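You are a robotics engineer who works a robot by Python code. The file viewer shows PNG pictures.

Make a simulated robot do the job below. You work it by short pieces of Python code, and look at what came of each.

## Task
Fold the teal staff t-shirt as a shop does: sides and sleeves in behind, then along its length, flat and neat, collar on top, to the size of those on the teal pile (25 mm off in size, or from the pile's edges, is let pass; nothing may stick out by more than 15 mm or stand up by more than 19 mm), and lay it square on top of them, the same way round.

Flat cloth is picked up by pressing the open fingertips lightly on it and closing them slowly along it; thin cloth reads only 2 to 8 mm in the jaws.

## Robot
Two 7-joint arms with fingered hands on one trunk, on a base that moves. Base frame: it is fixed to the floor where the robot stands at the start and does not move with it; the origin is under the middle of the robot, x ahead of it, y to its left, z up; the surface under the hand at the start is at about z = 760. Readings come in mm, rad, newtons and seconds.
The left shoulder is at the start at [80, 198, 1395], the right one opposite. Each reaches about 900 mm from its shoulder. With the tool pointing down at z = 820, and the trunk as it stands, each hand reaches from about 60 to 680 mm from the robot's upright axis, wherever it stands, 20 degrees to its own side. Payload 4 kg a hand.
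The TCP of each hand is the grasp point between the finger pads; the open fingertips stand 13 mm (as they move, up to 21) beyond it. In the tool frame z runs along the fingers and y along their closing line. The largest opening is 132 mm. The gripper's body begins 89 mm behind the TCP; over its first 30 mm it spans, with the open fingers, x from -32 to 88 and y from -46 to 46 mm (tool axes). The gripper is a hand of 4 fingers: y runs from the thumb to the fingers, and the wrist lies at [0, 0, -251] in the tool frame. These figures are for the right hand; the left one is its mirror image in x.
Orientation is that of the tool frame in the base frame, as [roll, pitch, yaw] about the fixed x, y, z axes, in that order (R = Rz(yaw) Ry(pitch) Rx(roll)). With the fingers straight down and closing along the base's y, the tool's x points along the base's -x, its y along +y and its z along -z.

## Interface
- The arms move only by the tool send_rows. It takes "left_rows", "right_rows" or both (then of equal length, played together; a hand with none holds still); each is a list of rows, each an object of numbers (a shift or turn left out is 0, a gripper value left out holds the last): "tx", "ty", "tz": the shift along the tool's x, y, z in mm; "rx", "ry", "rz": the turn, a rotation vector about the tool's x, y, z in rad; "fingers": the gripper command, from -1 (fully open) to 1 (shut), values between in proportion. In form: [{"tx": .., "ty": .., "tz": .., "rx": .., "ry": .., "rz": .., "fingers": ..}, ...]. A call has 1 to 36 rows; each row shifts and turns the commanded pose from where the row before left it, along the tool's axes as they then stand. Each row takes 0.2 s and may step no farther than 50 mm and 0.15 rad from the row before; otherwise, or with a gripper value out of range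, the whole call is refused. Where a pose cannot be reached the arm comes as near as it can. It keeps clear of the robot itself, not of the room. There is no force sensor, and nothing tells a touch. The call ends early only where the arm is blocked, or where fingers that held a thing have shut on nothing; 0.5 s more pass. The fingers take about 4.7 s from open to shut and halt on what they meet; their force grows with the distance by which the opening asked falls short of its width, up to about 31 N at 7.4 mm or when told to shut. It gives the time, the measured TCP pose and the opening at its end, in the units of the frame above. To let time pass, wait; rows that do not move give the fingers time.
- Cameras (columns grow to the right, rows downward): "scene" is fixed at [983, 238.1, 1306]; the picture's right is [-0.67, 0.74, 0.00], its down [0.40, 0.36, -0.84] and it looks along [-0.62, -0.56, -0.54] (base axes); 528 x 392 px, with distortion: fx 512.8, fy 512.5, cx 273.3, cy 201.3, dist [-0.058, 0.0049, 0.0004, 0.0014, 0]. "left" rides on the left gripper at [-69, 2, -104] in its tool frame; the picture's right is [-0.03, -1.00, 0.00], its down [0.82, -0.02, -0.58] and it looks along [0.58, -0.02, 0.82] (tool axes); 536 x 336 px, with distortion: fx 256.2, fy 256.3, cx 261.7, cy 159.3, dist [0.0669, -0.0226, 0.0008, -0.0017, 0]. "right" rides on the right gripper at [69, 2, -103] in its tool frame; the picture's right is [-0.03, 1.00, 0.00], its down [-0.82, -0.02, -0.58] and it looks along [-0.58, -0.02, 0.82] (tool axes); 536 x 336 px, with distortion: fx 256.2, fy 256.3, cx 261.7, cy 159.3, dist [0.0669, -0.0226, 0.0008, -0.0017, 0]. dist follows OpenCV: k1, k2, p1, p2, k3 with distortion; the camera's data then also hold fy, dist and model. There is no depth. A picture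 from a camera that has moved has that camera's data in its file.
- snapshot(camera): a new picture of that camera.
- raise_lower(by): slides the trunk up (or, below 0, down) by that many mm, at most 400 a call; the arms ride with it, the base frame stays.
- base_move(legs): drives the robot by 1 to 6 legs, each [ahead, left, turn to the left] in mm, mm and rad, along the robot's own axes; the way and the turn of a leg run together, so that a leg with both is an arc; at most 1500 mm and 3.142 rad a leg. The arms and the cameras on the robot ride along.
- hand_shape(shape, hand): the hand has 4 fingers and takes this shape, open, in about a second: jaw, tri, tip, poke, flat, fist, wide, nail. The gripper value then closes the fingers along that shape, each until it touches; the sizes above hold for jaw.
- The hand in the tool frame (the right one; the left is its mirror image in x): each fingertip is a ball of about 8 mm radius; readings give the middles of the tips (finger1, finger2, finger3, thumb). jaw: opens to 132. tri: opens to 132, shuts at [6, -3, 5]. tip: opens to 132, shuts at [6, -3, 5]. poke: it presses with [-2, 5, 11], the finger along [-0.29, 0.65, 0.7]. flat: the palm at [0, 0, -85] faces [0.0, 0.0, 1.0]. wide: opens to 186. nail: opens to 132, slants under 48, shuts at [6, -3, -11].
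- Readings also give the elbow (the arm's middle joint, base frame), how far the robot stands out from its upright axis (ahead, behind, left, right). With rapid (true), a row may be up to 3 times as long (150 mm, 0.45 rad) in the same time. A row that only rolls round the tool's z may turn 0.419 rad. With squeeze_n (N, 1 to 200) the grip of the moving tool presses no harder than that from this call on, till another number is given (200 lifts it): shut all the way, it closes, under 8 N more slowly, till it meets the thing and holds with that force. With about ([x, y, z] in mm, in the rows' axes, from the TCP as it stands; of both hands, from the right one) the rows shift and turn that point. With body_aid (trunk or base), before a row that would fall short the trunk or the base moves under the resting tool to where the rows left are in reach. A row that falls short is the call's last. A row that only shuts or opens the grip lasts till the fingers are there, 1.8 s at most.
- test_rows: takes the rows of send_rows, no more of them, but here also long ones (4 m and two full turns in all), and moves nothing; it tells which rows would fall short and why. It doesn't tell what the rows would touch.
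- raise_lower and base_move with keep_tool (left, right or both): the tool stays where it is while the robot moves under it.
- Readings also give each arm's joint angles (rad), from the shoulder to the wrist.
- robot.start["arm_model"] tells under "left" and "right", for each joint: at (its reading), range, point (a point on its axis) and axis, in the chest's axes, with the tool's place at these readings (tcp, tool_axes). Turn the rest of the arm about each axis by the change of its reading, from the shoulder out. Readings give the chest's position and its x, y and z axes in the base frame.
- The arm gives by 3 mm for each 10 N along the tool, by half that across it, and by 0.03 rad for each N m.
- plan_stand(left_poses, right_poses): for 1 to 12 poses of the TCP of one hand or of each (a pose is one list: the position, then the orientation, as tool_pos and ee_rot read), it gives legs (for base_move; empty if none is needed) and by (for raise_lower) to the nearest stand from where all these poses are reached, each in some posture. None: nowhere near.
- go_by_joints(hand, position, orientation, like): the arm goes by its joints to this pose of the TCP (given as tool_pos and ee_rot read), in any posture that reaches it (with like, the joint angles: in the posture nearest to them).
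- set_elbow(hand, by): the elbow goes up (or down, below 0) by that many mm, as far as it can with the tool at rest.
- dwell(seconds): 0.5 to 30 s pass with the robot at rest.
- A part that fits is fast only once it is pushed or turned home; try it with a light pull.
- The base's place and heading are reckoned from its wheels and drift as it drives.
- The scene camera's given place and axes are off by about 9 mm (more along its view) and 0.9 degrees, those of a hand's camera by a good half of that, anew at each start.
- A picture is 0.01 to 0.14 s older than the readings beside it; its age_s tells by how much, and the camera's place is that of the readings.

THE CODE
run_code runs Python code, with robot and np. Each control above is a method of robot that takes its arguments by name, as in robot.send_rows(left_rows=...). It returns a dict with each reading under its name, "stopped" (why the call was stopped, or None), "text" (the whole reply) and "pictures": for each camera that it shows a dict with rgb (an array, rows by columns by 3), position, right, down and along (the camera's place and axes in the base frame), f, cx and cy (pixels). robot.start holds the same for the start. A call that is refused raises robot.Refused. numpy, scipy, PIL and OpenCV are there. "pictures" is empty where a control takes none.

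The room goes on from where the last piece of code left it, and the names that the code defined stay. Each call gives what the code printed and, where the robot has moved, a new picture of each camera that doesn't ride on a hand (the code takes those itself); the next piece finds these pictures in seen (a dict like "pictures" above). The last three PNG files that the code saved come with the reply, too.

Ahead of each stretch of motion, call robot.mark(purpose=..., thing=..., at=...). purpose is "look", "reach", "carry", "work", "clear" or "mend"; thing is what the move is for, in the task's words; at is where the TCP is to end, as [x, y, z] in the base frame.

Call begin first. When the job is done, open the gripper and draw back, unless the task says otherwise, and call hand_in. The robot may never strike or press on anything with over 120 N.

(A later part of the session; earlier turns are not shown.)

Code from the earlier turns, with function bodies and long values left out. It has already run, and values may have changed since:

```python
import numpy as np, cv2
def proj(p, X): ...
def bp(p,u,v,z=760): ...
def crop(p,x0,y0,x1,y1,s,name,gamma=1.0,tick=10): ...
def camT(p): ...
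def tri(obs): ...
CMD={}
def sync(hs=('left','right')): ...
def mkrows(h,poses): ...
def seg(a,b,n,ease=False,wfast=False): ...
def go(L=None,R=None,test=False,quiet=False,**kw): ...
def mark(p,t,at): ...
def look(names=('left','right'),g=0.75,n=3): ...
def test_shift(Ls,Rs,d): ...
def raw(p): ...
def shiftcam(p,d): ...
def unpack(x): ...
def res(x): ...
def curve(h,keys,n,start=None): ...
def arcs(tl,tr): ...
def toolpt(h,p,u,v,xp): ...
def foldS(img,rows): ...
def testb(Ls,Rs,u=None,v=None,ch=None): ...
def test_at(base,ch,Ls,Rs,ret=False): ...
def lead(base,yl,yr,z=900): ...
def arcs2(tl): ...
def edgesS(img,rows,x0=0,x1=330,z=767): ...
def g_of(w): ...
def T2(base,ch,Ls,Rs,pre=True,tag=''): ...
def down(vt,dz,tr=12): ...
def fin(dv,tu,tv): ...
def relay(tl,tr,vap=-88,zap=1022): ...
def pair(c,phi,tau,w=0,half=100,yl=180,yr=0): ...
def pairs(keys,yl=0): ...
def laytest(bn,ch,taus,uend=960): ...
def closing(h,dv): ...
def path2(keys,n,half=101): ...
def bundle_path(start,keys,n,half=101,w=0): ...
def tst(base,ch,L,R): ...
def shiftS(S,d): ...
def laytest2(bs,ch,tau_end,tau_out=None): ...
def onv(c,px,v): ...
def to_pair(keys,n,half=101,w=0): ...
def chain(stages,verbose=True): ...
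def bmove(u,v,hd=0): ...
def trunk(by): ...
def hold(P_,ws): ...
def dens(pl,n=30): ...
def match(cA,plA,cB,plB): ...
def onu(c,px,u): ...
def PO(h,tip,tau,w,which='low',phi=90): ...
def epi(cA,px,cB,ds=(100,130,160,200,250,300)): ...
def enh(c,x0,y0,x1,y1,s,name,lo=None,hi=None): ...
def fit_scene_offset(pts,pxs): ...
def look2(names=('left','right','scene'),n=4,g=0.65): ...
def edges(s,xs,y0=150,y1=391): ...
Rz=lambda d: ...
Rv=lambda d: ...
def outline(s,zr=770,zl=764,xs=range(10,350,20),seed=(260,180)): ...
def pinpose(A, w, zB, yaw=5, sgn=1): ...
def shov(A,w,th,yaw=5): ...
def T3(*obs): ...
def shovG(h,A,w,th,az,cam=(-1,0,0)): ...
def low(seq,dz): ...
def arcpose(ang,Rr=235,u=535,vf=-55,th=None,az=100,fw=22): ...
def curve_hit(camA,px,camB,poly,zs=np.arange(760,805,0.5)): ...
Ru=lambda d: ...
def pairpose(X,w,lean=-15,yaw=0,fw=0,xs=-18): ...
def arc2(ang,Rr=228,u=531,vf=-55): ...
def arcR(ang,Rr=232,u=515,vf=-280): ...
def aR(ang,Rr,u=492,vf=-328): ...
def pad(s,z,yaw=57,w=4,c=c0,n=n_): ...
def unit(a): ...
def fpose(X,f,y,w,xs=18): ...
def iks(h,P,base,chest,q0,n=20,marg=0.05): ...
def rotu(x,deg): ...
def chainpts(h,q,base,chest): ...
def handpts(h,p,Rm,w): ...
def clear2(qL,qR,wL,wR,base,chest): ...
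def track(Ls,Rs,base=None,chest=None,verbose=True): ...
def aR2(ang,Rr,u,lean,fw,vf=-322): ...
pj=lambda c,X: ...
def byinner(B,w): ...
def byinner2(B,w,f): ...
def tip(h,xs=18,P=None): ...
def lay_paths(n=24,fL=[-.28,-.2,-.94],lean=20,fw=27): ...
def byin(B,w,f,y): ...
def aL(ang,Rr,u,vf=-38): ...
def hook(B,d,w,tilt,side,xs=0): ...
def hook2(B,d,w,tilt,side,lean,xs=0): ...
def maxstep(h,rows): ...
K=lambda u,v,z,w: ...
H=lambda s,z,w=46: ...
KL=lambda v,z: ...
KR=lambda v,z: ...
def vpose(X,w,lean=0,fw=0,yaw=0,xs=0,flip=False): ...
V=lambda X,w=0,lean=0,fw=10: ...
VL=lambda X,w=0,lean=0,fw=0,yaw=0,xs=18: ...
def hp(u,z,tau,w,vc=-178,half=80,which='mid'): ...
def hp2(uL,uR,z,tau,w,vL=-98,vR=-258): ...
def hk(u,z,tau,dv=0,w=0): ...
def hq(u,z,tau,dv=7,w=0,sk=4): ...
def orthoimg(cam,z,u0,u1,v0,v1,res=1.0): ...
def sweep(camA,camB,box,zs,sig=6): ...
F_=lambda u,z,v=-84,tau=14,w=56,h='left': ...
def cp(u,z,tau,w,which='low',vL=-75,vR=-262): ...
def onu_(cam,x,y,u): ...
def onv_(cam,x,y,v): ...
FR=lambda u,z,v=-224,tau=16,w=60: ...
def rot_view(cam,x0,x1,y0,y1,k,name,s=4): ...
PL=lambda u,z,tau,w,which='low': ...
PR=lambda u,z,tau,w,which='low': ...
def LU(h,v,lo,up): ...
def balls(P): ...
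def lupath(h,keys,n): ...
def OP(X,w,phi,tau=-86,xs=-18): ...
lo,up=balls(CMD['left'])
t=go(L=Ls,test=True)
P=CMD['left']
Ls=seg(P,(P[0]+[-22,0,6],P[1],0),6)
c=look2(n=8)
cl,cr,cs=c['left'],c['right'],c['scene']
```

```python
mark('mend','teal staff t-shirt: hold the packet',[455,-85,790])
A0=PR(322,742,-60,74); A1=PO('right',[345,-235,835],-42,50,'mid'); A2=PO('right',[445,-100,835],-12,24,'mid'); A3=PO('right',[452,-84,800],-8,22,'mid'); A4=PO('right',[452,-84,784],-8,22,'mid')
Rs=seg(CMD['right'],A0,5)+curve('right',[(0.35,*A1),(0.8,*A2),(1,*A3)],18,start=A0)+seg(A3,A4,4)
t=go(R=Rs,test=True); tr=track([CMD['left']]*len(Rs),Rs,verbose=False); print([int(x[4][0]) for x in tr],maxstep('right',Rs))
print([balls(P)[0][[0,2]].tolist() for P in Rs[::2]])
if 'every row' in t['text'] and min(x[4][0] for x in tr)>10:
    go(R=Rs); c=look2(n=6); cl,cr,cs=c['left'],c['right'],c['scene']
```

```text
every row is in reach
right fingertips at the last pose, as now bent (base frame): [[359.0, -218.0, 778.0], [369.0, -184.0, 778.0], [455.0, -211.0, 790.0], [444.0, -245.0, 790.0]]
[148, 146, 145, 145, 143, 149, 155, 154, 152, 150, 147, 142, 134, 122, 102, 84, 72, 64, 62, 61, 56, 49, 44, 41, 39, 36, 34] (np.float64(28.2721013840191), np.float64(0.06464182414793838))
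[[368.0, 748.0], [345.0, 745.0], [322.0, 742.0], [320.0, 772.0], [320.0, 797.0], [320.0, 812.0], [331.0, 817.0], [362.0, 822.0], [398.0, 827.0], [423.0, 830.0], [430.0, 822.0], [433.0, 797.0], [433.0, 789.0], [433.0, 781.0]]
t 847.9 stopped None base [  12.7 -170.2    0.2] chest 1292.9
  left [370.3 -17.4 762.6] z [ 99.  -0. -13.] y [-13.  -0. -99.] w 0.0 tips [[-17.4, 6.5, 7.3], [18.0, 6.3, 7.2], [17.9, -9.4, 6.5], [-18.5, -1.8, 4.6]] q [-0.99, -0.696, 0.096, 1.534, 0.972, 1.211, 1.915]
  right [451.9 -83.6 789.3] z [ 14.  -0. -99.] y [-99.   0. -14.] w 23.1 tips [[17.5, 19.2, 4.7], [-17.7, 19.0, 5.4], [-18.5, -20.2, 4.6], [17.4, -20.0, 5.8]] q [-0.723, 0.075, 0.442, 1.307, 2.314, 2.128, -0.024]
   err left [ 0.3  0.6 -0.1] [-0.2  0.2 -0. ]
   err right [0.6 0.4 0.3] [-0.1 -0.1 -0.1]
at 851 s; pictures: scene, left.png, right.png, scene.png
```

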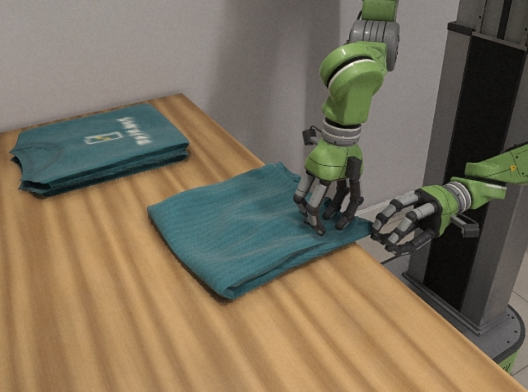

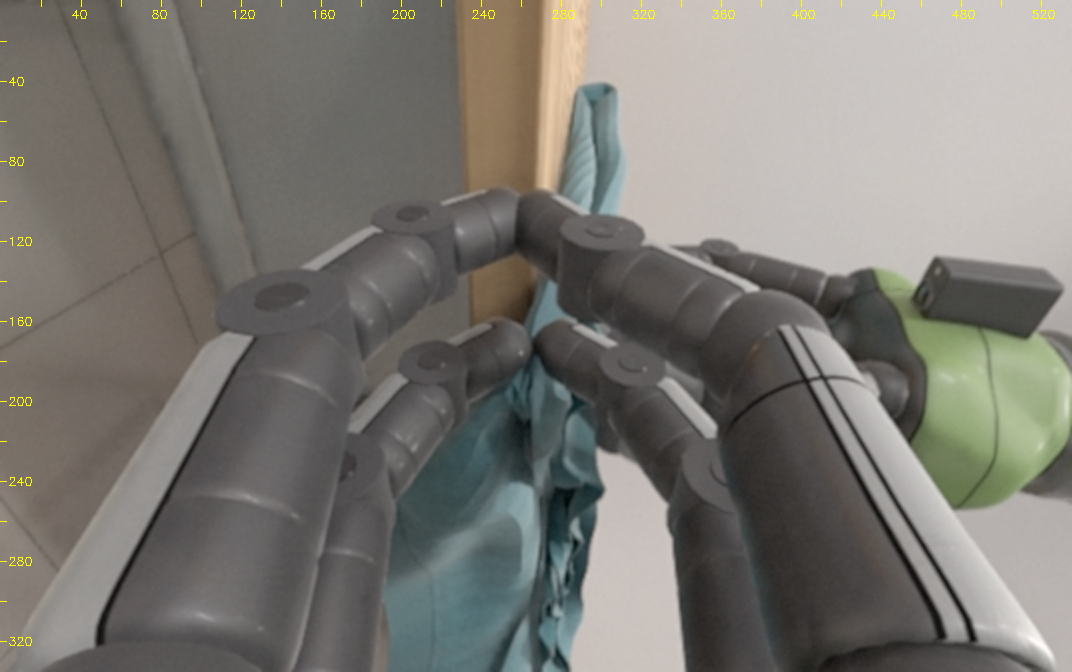

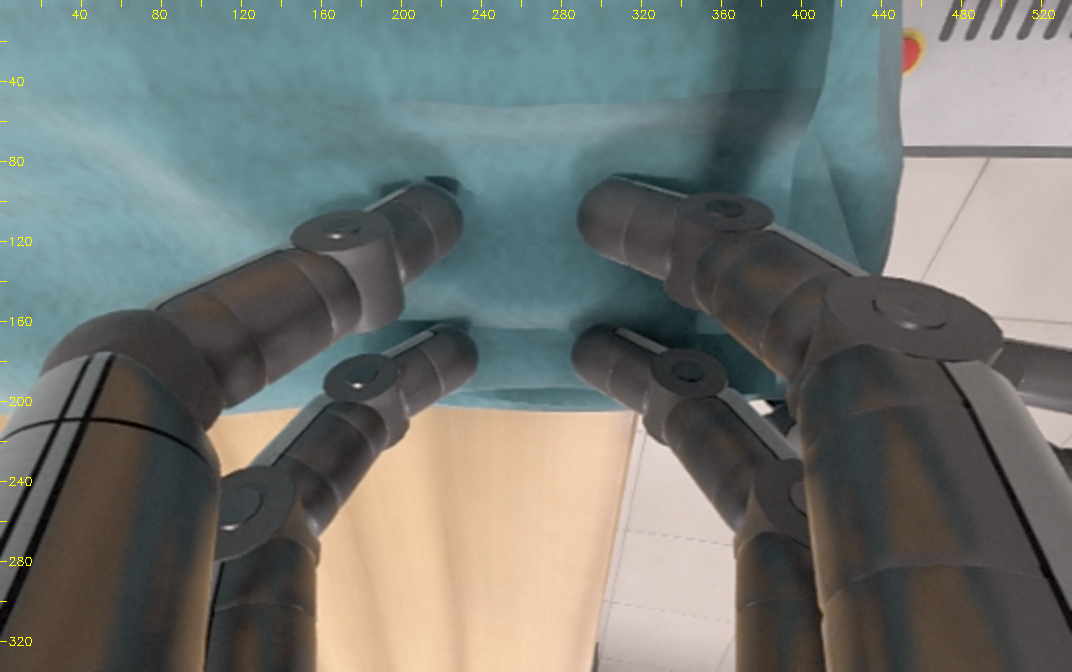

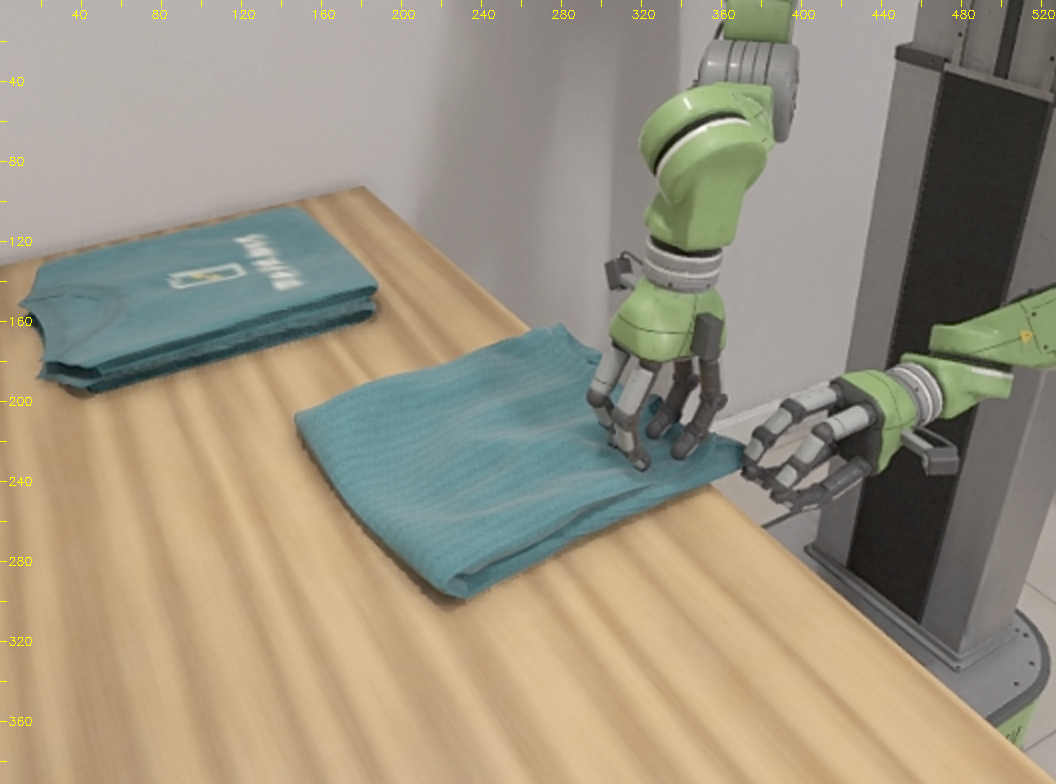

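```python
A5=PO('right',[452,-84,779],-3,22,'mid')
P=CMD['left']; Pn_=(P[0]+[-16,0,2],P[1],0)
Rs=seg(CMD['right'],A5,3)+[A5]*6; Ls=[P]*4+seg(P,Pn_,5)
go(L=Ls,R=Rs); c=look2(n=8); cl,cr,cs=c['left'],c['right'],c['scene']
enh(cs,310,190,400,270,12,'c.png'); crop(cl,0,0,536,336,2,'d.png',0.65,20)
```

```text
t 856.9 stopped None base [  12.7 -170.2    0.2] chest 1292.9
  left [354.5 -17.4 764.3] z [ 99.  -0. -13.] y [-13.  -0. -99.] w 0.0 tips [[-17.4, 6.5, 7.3], [18.0, 6.3, 7.2], [17.9, -9.4, 6.5], [-18.5, -1.8, 4.6]] q [-1.295, -0.719, 0.101, 1.543, 1.063, 1.51, 1.772]
  right [452.2 -83.5 784.5] z [   5.   -0. -100.] y [-100.    0.   -5.] w 22.8 tips [[17.3, 19.7, 4.4], [-19.3, 19.8, 4.9], [-18.0, -19.0, 4.7], [18.7, -18.4, 4.9]] q [-0.691, 0.133, 0.433, 1.229, 2.34, 2.183, -0.08]
   err left [ 0.5  0.6 -0.4] [-0.3  0.3 -0.1]
   err right [0.5 0.5 0.5] [-0.1 -0.  -0. ]
at 861 s; pictures: scene, scene.png, c.png, d.png
```

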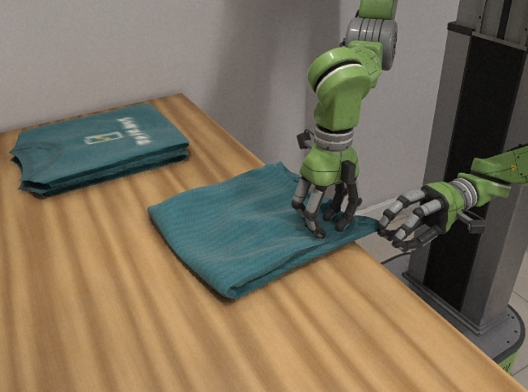

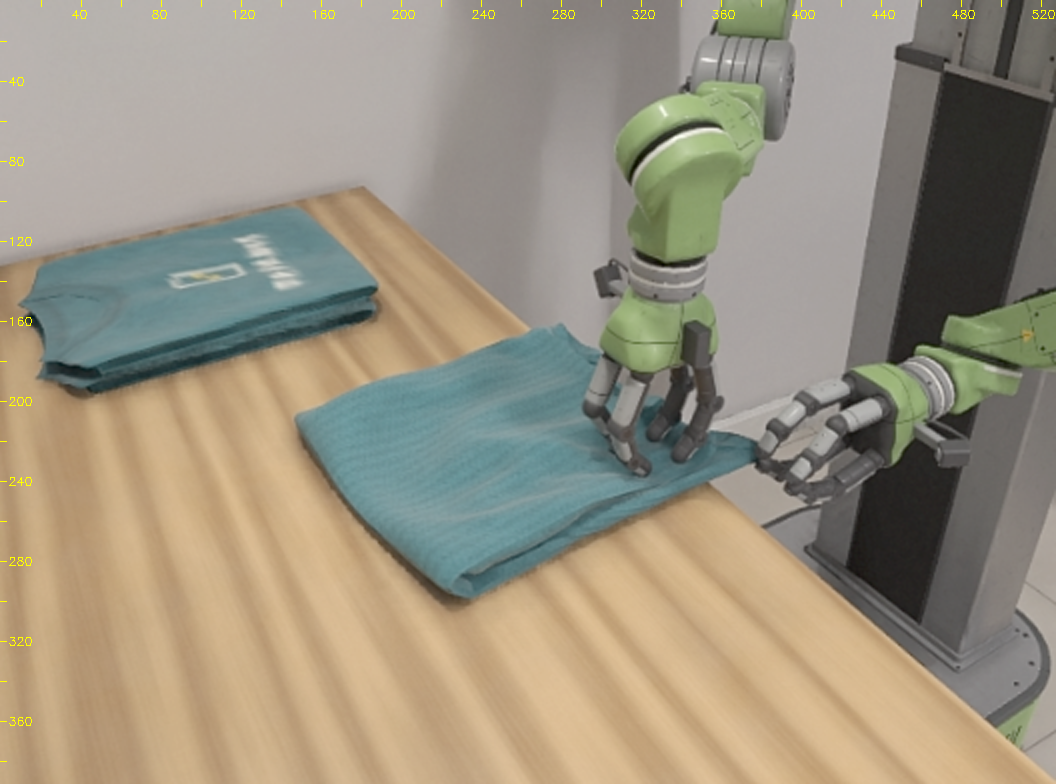

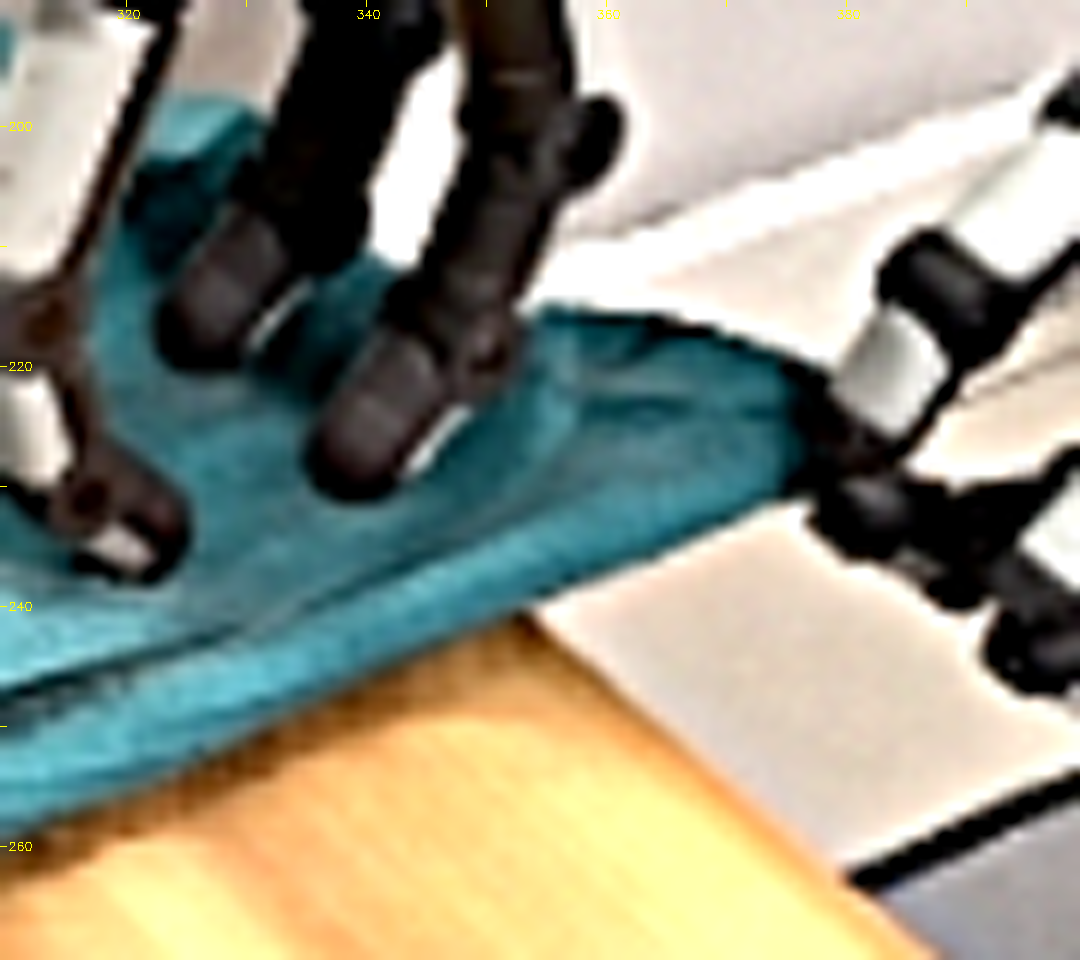

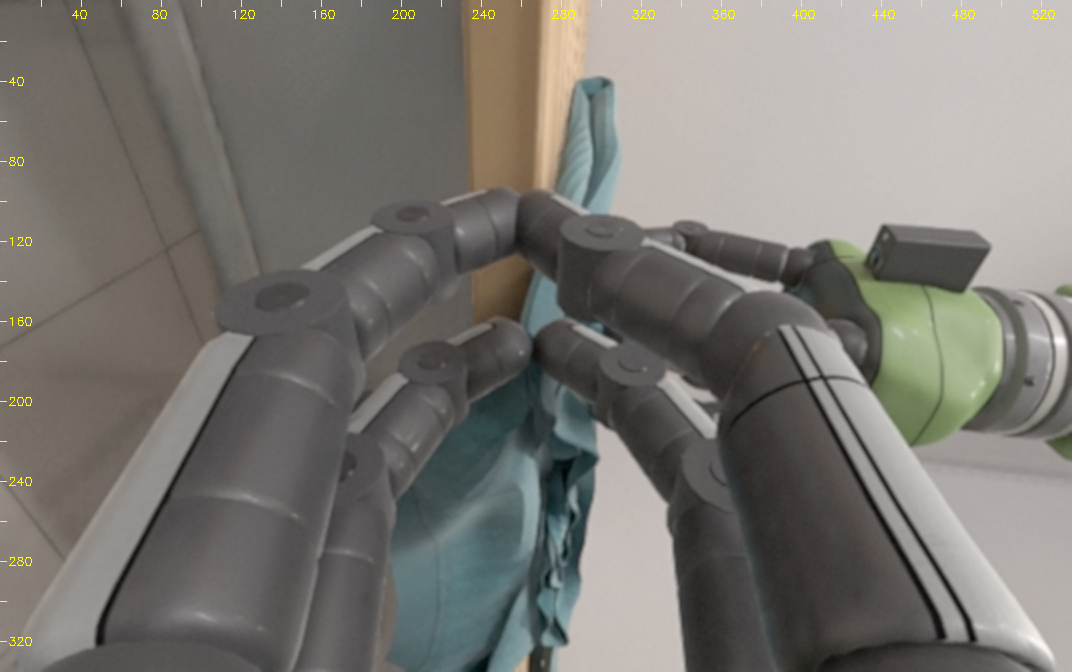

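```python
A5=PO('right',[452,-84,777],-3,22,'mid')
P=CMD['left']; Pn_=(P[0]+[-16,-2,1],P[1],0)
Rs=seg(CMD['right'],A5,1)+[A5]*6; Ls=[P]*2+seg(P,Pn_,5)
go(L=Ls,R=Rs); c=look2(n=8); cl,cr,cs=c['left'],c['right'],c['scene']
enh(cs,310,190,400,270,12,'c.png'); crop(cl,0,0,536,336,2,'d.png',0.65,20)
```

```text
t 866.1 stopped None base [  12.7 -170.2    0.2] chest 1292.9
  left [339.1 -19.4 765.5] z [ 99.  -0. -13.] y [-13.  -0. -99.] w 0.0 tips [[-17.4, 6.5, 7.3], [18.0, 6.3, 7.2], [17.9, -9.4, 6.5], [-18.5, -1.8, 4.6]] q [-1.648, -0.726, 0.115, 1.541, 1.114, 1.887, 1.614]
  right [451.8 -83.3 783.5] z [   5.   -0. -100.] y [-100.    0.   -5.] w 22.8 tips [[17.3, 19.7, 4.4], [-17.3, 19.8, 6.1], [-18.0, -19.0, 4.7], [18.7, -18.4, 4.9]] q [-0.691, 0.134, 0.429, 1.227, 2.344, 2.18, -0.077]
   err left [ 1.1  0.6 -0.2] [-0.2  0.4 -0. ]
   err right [0.1 0.7 1.5] [ 0.   0.1 -0. ]
at 870 s; pictures: scene, scene.png, c.png, d.png
```

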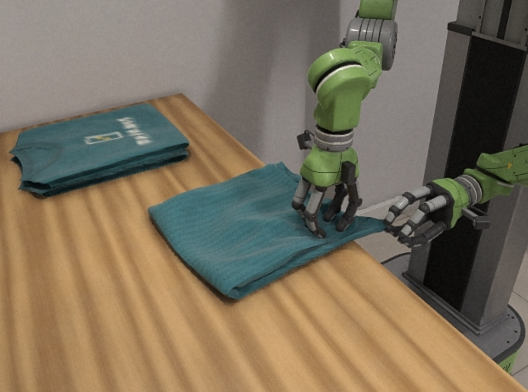

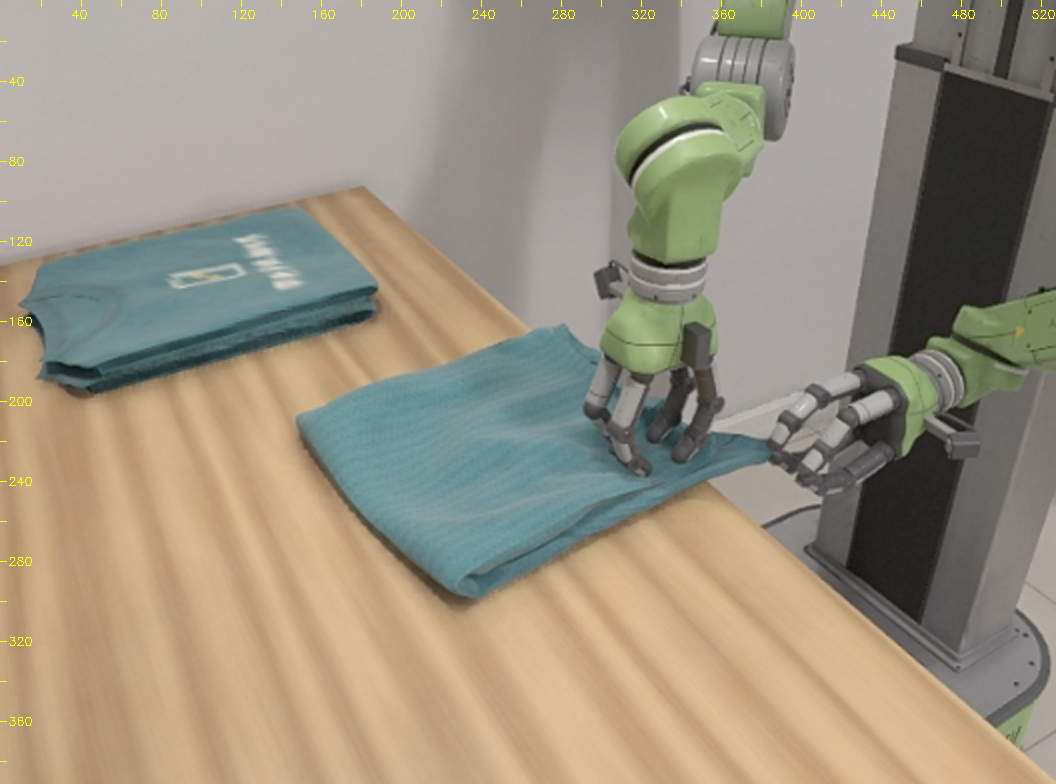

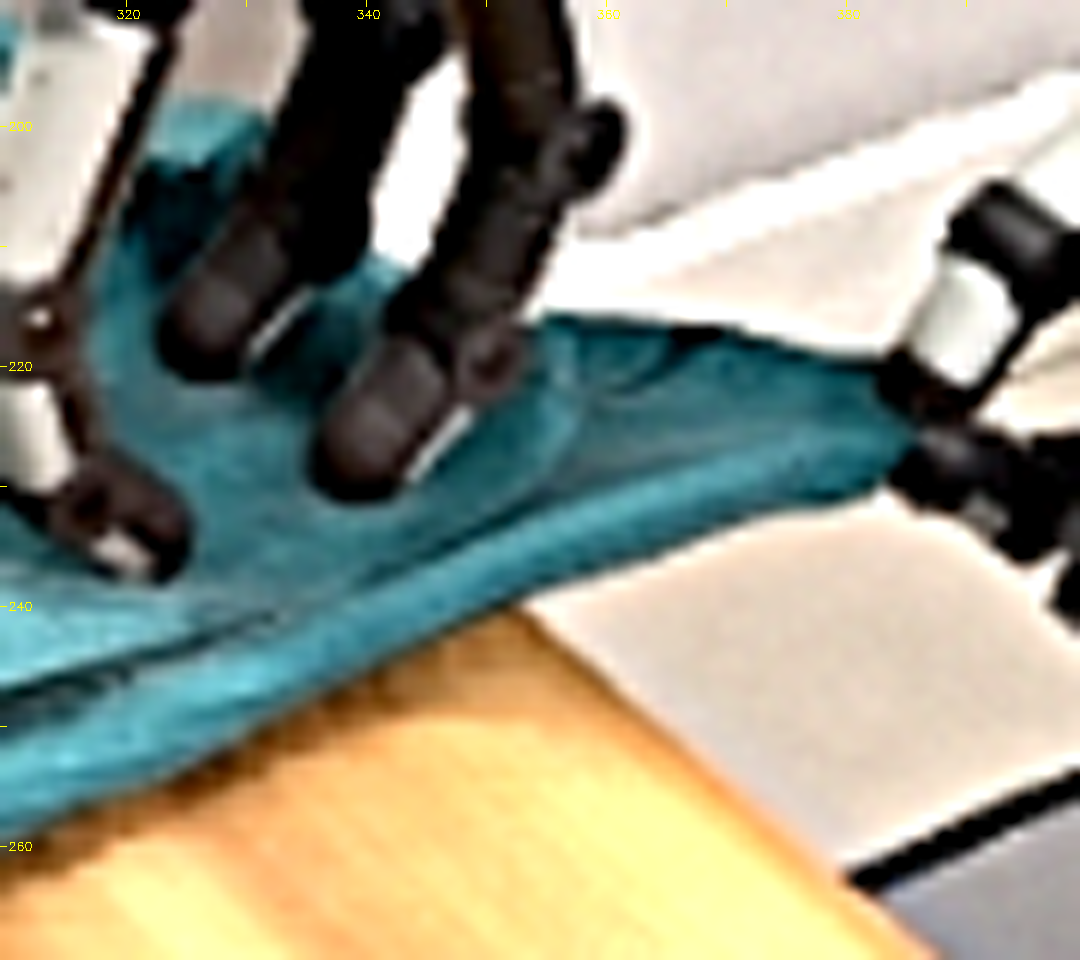

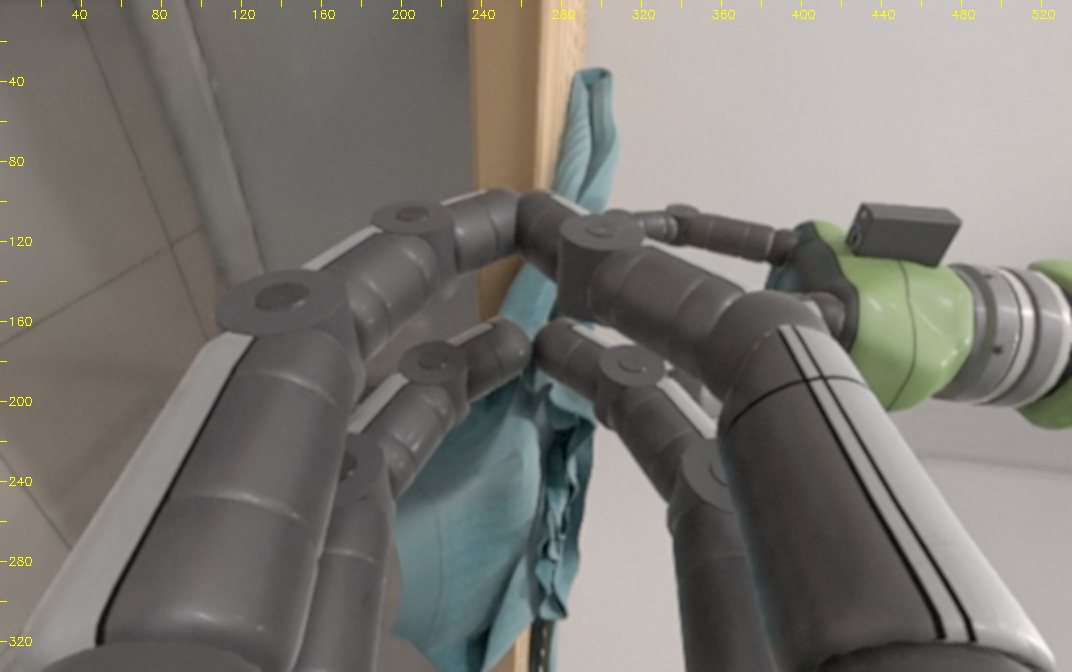

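```python
mark('work','teal staff t-shirt: slide to the table edge',[440,-252,782])
PM=lambda u,v,z,tau=-2,w=22: PO('right',[u,v,z],tau,w,'mid')
P=CMD['left']; Pr=(P[0]+[3,0,0],P[1],0)
Rs=seg(CMD['right'],PM(452,-86,805),3)+curve('right',[(0.5,*PM(465,-170,822)),(1,*PM(478,-250,803))],8,start=PM(452,-86,805))+seg(PM(478,-250,803),PM(478,-250,777),4)+[PM(478,-250,777)]
Ls=seg(P,Pr,2); Ls+=[Pr]*(len(Rs)-2)
Rs+=seg(PM(478,-250,777),PM(442,-252,777),9); Ls+=seg(Pr,(Pr[0]+[-12,-2,0],P[1],0),9)
t=go(L=Ls,R=Rs,test=True); tr=track(Ls,Rs,verbose=False); print([int(x[4][0]) for x in tr],maxstep('right',Rs))
if 'every row' in t['text'] and min(x[4][0] for x in tr)>10:
    go(L=Ls,R=Rs); c=look2(n=6); cl,cr,cs=c['left'],c['right'],c['scene']
```

```text
every row is in reach
left fingertips at the last pose, as now bent (base frame): [[319.0, -103.0, 758.0], [309.0, -138.0, 759.0], [310.0, -138.0, 773.0], [318.0, -103.0, 767.0]]
right fingertips at the last pose, as now bent (base frame): [[324.0, -383.0, 775.0], [335.0, -349.0, 776.0], [371.0, -360.0, 777.0], [360.0, -396.0, 777.0]]
[59, 63, 68, 84, 100, 117, 134, 150, 166, 183, 199, 197, 196, 195, 194, 194, 193, 192, 191, 190, 189, 188, 187, 186, 185] (np.float64(22.912417163374275), np.float64(0.005817764173314442))
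t 876.0 stopped None base [  12.7 -170.2    0.2] chest 1292.9
  left [329.8 -21.7 764.8] z [ 99.  -0. -13.] y [-13.  -0. -99.] w 0.0 tips [[-17.4, 6.5, 7.3], [18.0, 6.3, 7.2], [17.9, -9.4, 6.5], [-18.5, -1.8, 4.6]] q [-1.836, -0.723, 0.124, 1.531, 1.112, 2.101, 1.527]
  right [ 443.8 -252.   783.7] z [   4.    0. -100.] y [-100.    0.   -4.] w 23.1 tips [[17.3, 19.7, 4.4], [-17.9, 19.2, 5.2], [-18.0, -19.0, 4.7], [19.3, -19.7, 5.8]] q [-0.328, -0.227, 0.6, 1.477, 2.302, 2.283, -0.499]
   err left [ 0.7  0.3 -0.9] [-0.2  0.3 -0.1]
   err right [ 2.  -0.   1.7] [ 0.1 -0.1 -0.1]
at 879 s; pictures: scene, left.png, right.png, scene.png
```

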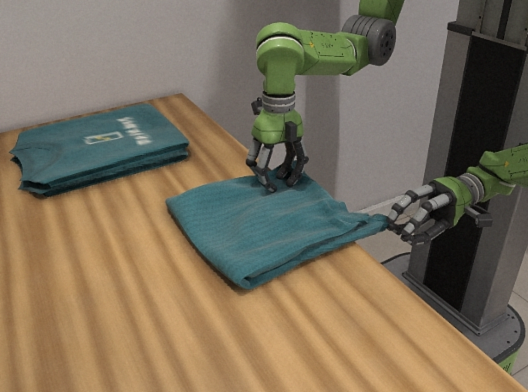

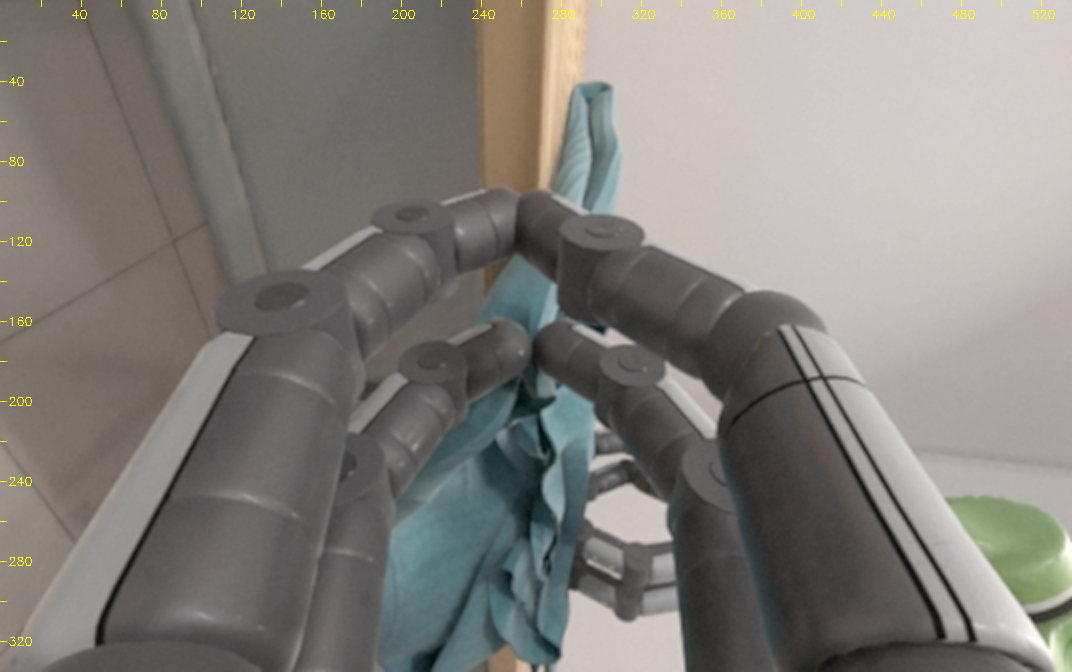

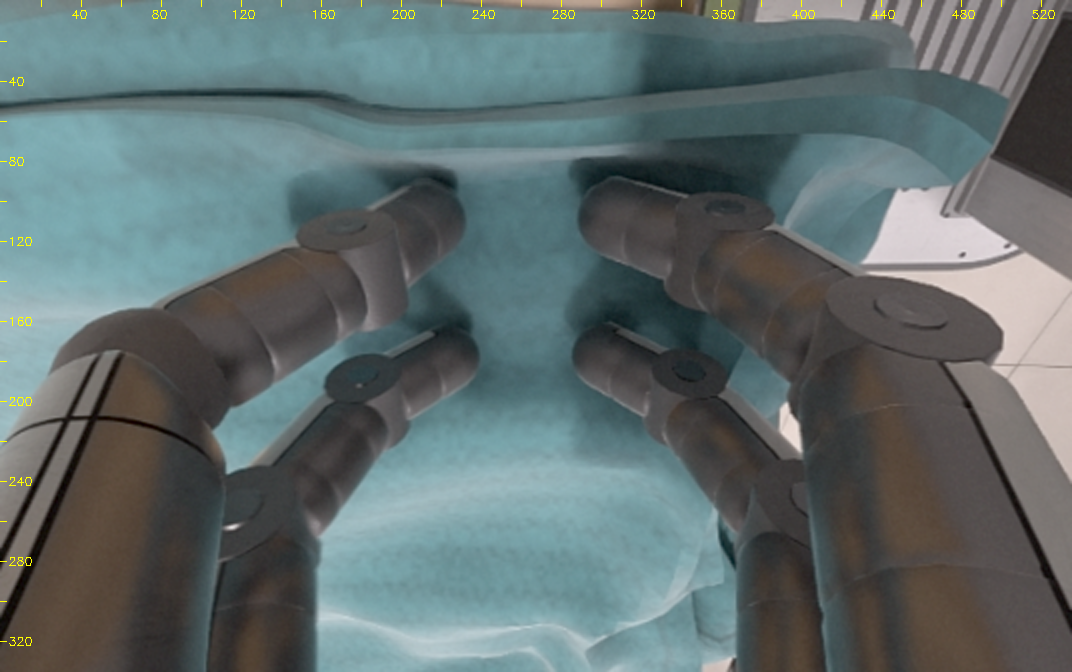

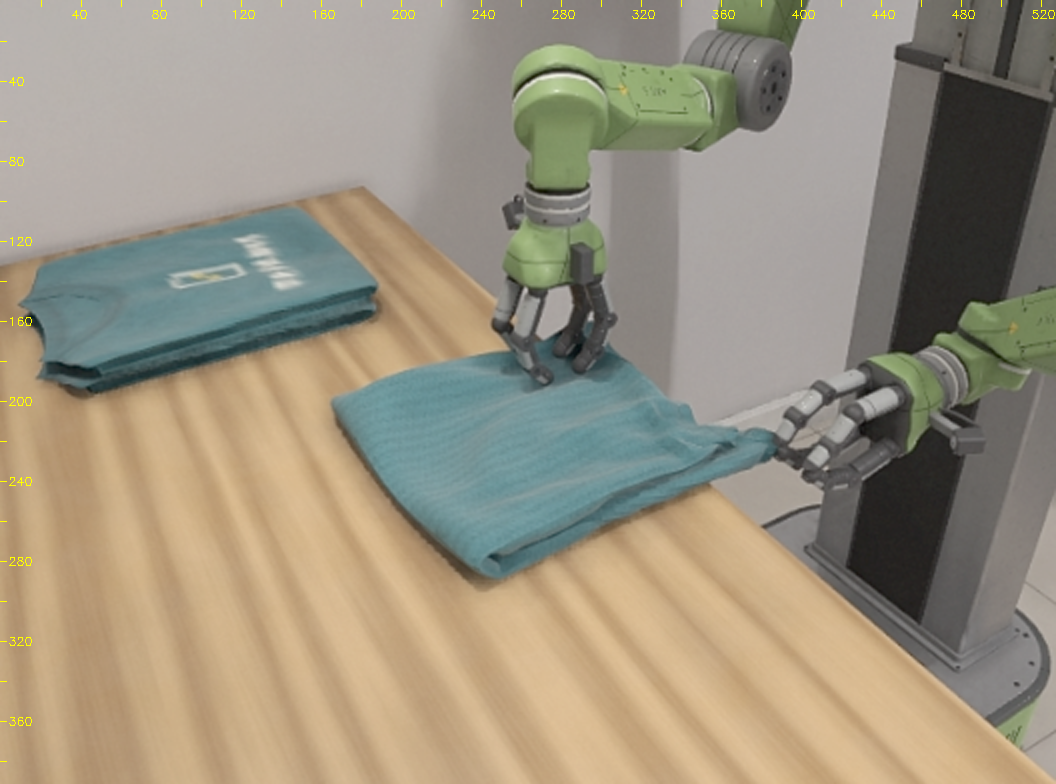

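```python
mark('reach','teal staff t-shirt: collar end',[400,-258,765])
A1=PM(440,-253,800); A2=PO('right',[375,-258,830],-18,50,'mid'); A3=PR(285,735,-52,76)
Rs=seg(CMD['right'],A1,4)+curve('right',[(0.4,*A2),(0.75,*PO('right',[315,-258,812],-38,66,'mid')),(1,*A3)],16,start=A1)
t=go(R=Rs,test=True); tr=track([CMD['left']]*len(Rs),Rs,verbose=False); print(min(int(x[4][0]) for x in tr),maxstep('right',Rs))
print([(balls(P)[0][[0,2]].tolist(),balls(P)[1][[0,2]].tolist()) for P in Rs[::2]])
if 'every row' in t['text'] and min(x[4][0] for x in tr)>10:
    go(R=Rs); c=look2(n=8); cl,cr,cs=c['left'],c['right'],c['scene']
```

```text
every row is in reach
right fingertips at the last pose, as now bent (base frame): [[207.0, -354.0, 755.0], [217.0, -319.0, 756.0], [239.0, -326.0, 786.0], [229.0, -360.0, 786.0]]
142 (np.float64(14.475075621109815), np.float64(0.06233318757122612))
[([423.0, 782.0], [460.0, 783.0]), ([422.0, 794.0], [459.0, 795.0]), ([409.0, 807.0], [451.0, 810.0]), ([385.0, 817.0], [435.0, 825.0]), ([361.0, 821.0], [419.0, 836.0]), ([336.0, 818.0], [400.0, 841.0]), ([308.0, 808.0], [374.0, 842.0]), ([287.0, 795.0], [352.0, 839.0]), ([283.0, 777.0], [346.0, 833.0]), ([284.0, 751.0], [343.0, 818.0])]
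t 884.0 stopped None base [  12.7 -170.2    0.2] chest 1292.9
  left [329.4 -21.8 765.4] z [ 99.  -0. -13.] y [-13.  -0. -99.] w 0.0 tips [[-17.4, 6.5, 7.3], [18.0, 6.3, 7.2], [17.9, -9.4, 6.5], [-18.5, -1.8, 4.6]] q [-1.843, -0.724, 0.126, 1.532, 1.112, 2.11, 1.524]
  right [ 309.6 -258.5  773.6] z [ 79.   0. -61.] y [-61.   1. -79.] w 75.5 tips [[18.0, 45.4, 5.9], [-19.6, 45.8, 5.2], [-18.0, -45.9, 5.3], [18.8, -46.2, 4.9]] q [-1.419, -0.761, 0.152, 2.016, 1.73, 1.614, 1.134]
   err left [ 0.4  0.2 -0.3] [-0.2  0.3 -0.1]
   err right [ 0.2 -0.5 -0.7] [ 0.3 -0.3 -0.2]
at 888 s; pictures: scene, left.png, right.png, scene.png
```

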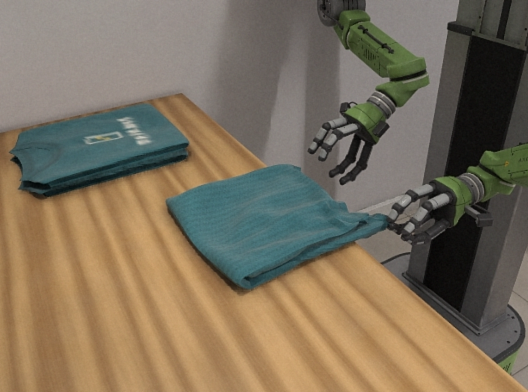

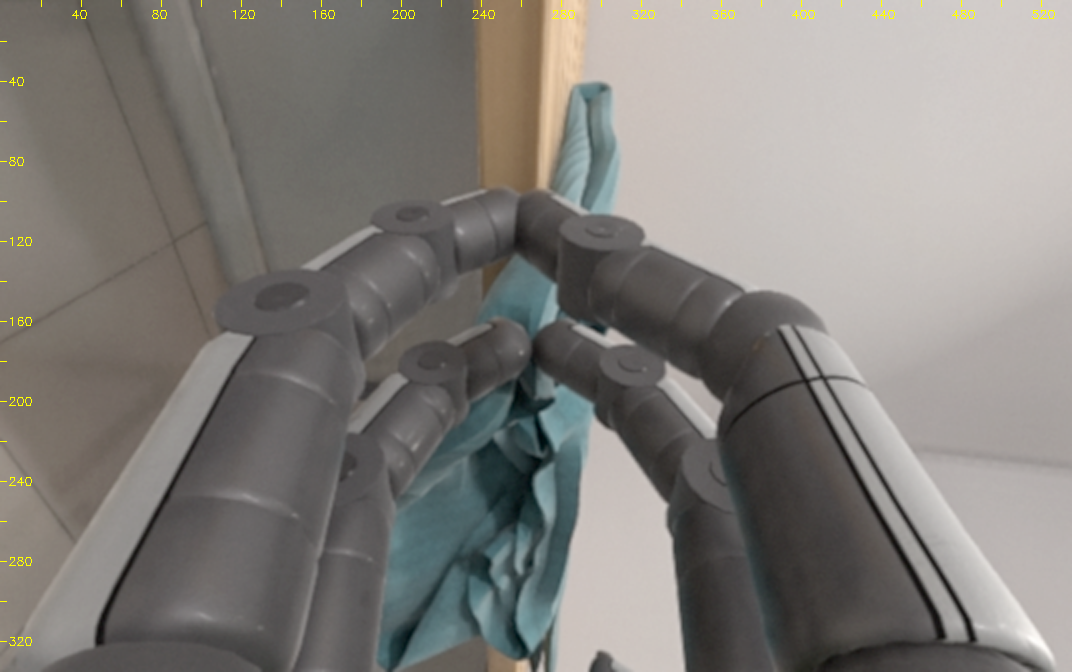

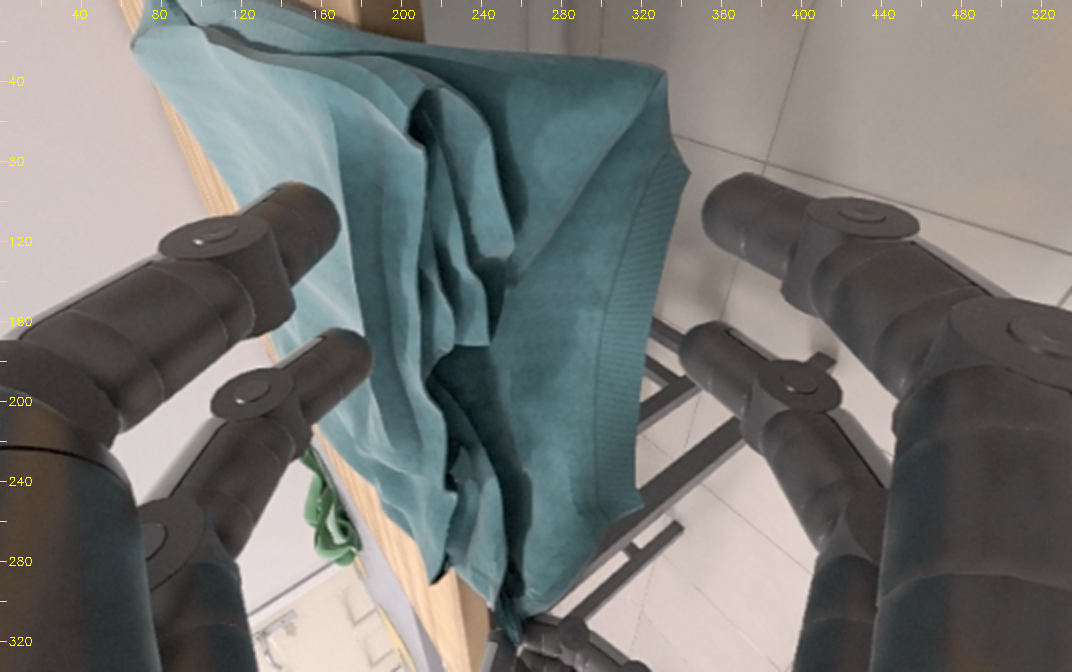

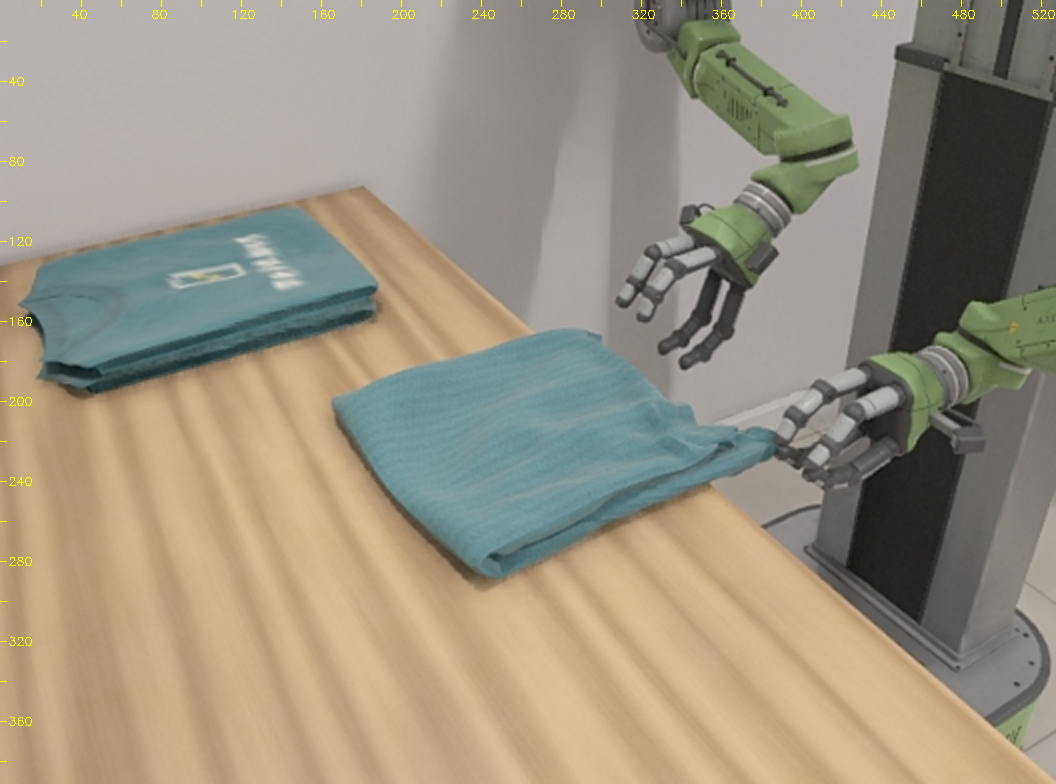

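```python
print(cr['position'])
for nm,p in [('neckR',(343,86)),('R fold end',(331,35)),('backneck',(322,170)),('neckL',(320,253)),('hem top R',(210,75)),('flap edge',(256,125)),('flap seam',(243,172)),('hem R corner',(215,45)),('hem mid',(215,200))]:
    print(nm,[onu_(cr,*p,u).round().tolist() for u in (345,360,375,390,405)])
print(tri([(cr,(331,35)),(cl,(190,335))]),tri([(cr,(243,172)),(cl,(237,290))]),tri([(cr,(214,291)),(cs,(366,216))]))
for p in [(298,166),(303,177),(325,202),(345,205),(350,214),(366,216)]: print(p,bp(cs,p[0],p[1]+2,z=780),bp(cs,p[0],p[1]+2,z=790))
for p in [(166,199),(178,225),(198,255),(225,278),(245,288)]: print(p,bp(cs,*p,z=772))
rot_view(cr,60,350,0,336,-1,'a.png',3.2)
```

```text
[ 230.  -322.5  832.5]
neckR [[345.0, -252.0, 668.0], [360.0, -243.0, 647.0], [375.0, -234.0, 625.0], [390.0, -225.0, 604.0], [405.0, -216.0, 583.0]]
R fold end [[345.0, -290.0, 690.0], [360.0, -286.0, 671.0], [375.0, -281.0, 652.0], [390.0, -277.0, 634.0], [405.0, -273.0, 615.0]]
backneck [[345.0, -177.0, 679.0], [360.0, -158.0, 659.0], [375.0, -139.0, 639.0], [390.0, -120.0, 619.0], [405.0, -101.0, 599.0]]
neckL [[345.0, -37.0, 661.0], [360.0, 0.0, 639.0], [375.0, 37.0, 617.0], [390.0, 75.0, 595.0], [405.0, 112.0, 572.0]]
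hem top R [[345.0, -284.0, 776.0], [360.0, -279.0, 769.0], [375.0, -274.0, 762.0], [390.0, -269.0, 755.0], [405.0, -264.0, 747.0]]
flap edge [[345.0, -248.0, 751.0], [360.0, -238.0, 740.0], [375.0, -228.0, 729.0], [390.0, -219.0, 719.0], [405.0, -209.0, 708.0]]
flap seam [[345.0, -217.0, 763.0], [360.0, -204.0, 754.0], [375.0, -190.0, 745.0], [390.0, -176.0, 736.0], [405.0, -162.0, 727.0]]
hem R corner [[345.0, -296.0, 772.0], [360.0, -293.0, 764.0], [375.0, -290.0, 756.0], [390.0, -286.0, 748.0], [405.0, -283.0, 740.0]]
hem mid [[345.0, -206.0, 786.0], [360.0, -191.0, 780.0], [375.0, -175.0, 774.0], [390.0, -160.0, 767.0], [405.0, -145.0, 761.0]]
(array([ 345.7, -289.4,  687. ]), [1.1, 1.1]) (array([ 359. , -202.3,  746.4]), [7.0, 7.0]) (array([374.7, -65.5, 791.6]), [3.4, 3.4])
(298, 166) [ 378.9 -285.5  780. ] [ 388.5 -270.6  790. ]
(303, 177) [ 393.8 -243.1  780. ] [ 403.1 -229.   790. ]
(325, 202) [ 407.4 -147.2  780. ] [ 416.5 -135.   790. ]
(345, 205) [ 381.8 -120.8  780. ] [ 391.3 -109.   790. ]
(350, 214) [391.3 -93.2 780. ] [400.6 -82.  790. ]
(366, 216) [370.8 -74.  780. ] [380.5 -63.2 790. ]
(166, 199) [ 649.9 -323.6  772. ]
(178, 225) [ 660.6 -232.2  772. ]
(198, 255) [ 662.5 -137.2  772. ]
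(225, 278) [648.4 -64.9 772. ]
(245, 288) [632.1 -29.7 772. ]
at 888 s; pictures: a.png
```

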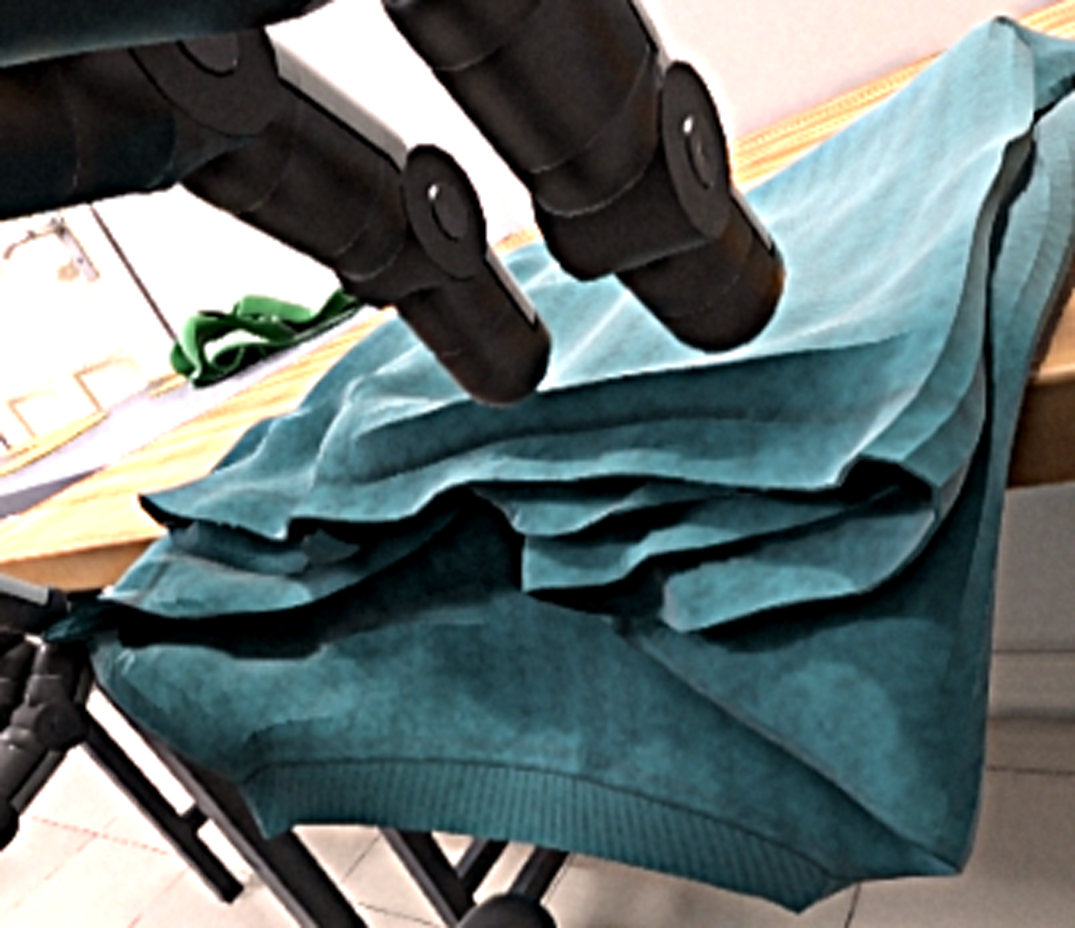

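```python
VRc=-256
S1_=curve('right',[(0.55,*PR(312,660,-84,128)),(1,*PR(402,652,-91,132))],16)
S2_=curve('right',[(0.12,*PR(399,662,-91,130)),(0.35,*PR(383,680,-90,118)),(0.62,*PR(368,712,-87,94)),(0.85,*PR(364,742,-83,70)),(1,*PR(368,749,-80,62))],18,start=S1_[-1])
Rs=S1_+S2_
t=go(R=Rs,test=True); tr=track([CMD['left']]*len(Rs),Rs,verbose=False); print(min(int(x[4][0]) for x in tr),maxstep('right',Rs))
print([(balls(P)[0][[0,2]].tolist(),balls(P)[1][[0,2]].tolist()) for P in Rs[::2]])
```

```text
every row is in reach
right fingertips at the last pose, as now bent (base frame): [[270.0, -371.0, 742.0], [280.0, -336.0, 741.0], [295.0, -341.0, 832.0], [284.0, -377.0, 832.0]]
124 (np.float64(16.047670729521364), np.float64(0.06346651825433945))
[([286.0, 724.0], [341.0, 805.0]), ([289.0, 704.0], [339.0, 801.0]), ([295.0, 685.0], [336.0, 800.0]), ([303.0, 670.0], [332.0, 800.0]), ([313.0, 660.0], [327.0, 803.0]), ([326.0, 656.0], [336.0, 801.0]), ([352.0, 654.0], [357.0, 800.0]), ([385.0, 652.0], [385.0, 800.0]), ([401.0, 657.0], [398.0, 804.0]), ([397.0, 666.0], [395.0, 809.0]), ([388.0, 674.0], [387.0, 812.0]), ([380.0, 684.0], [381.0, 815.0]), ([373.0, 697.0], [377.0, 818.0]), ([368.0, 711.0], [374.0, 822.0]), ([366.0, 726.0], [374.0, 825.0]), ([364.0, 741.0], [374.0, 828.0]), ([366.0, 747.0], [378.0, 827.0])]
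at 890 s; pictures: scene
```

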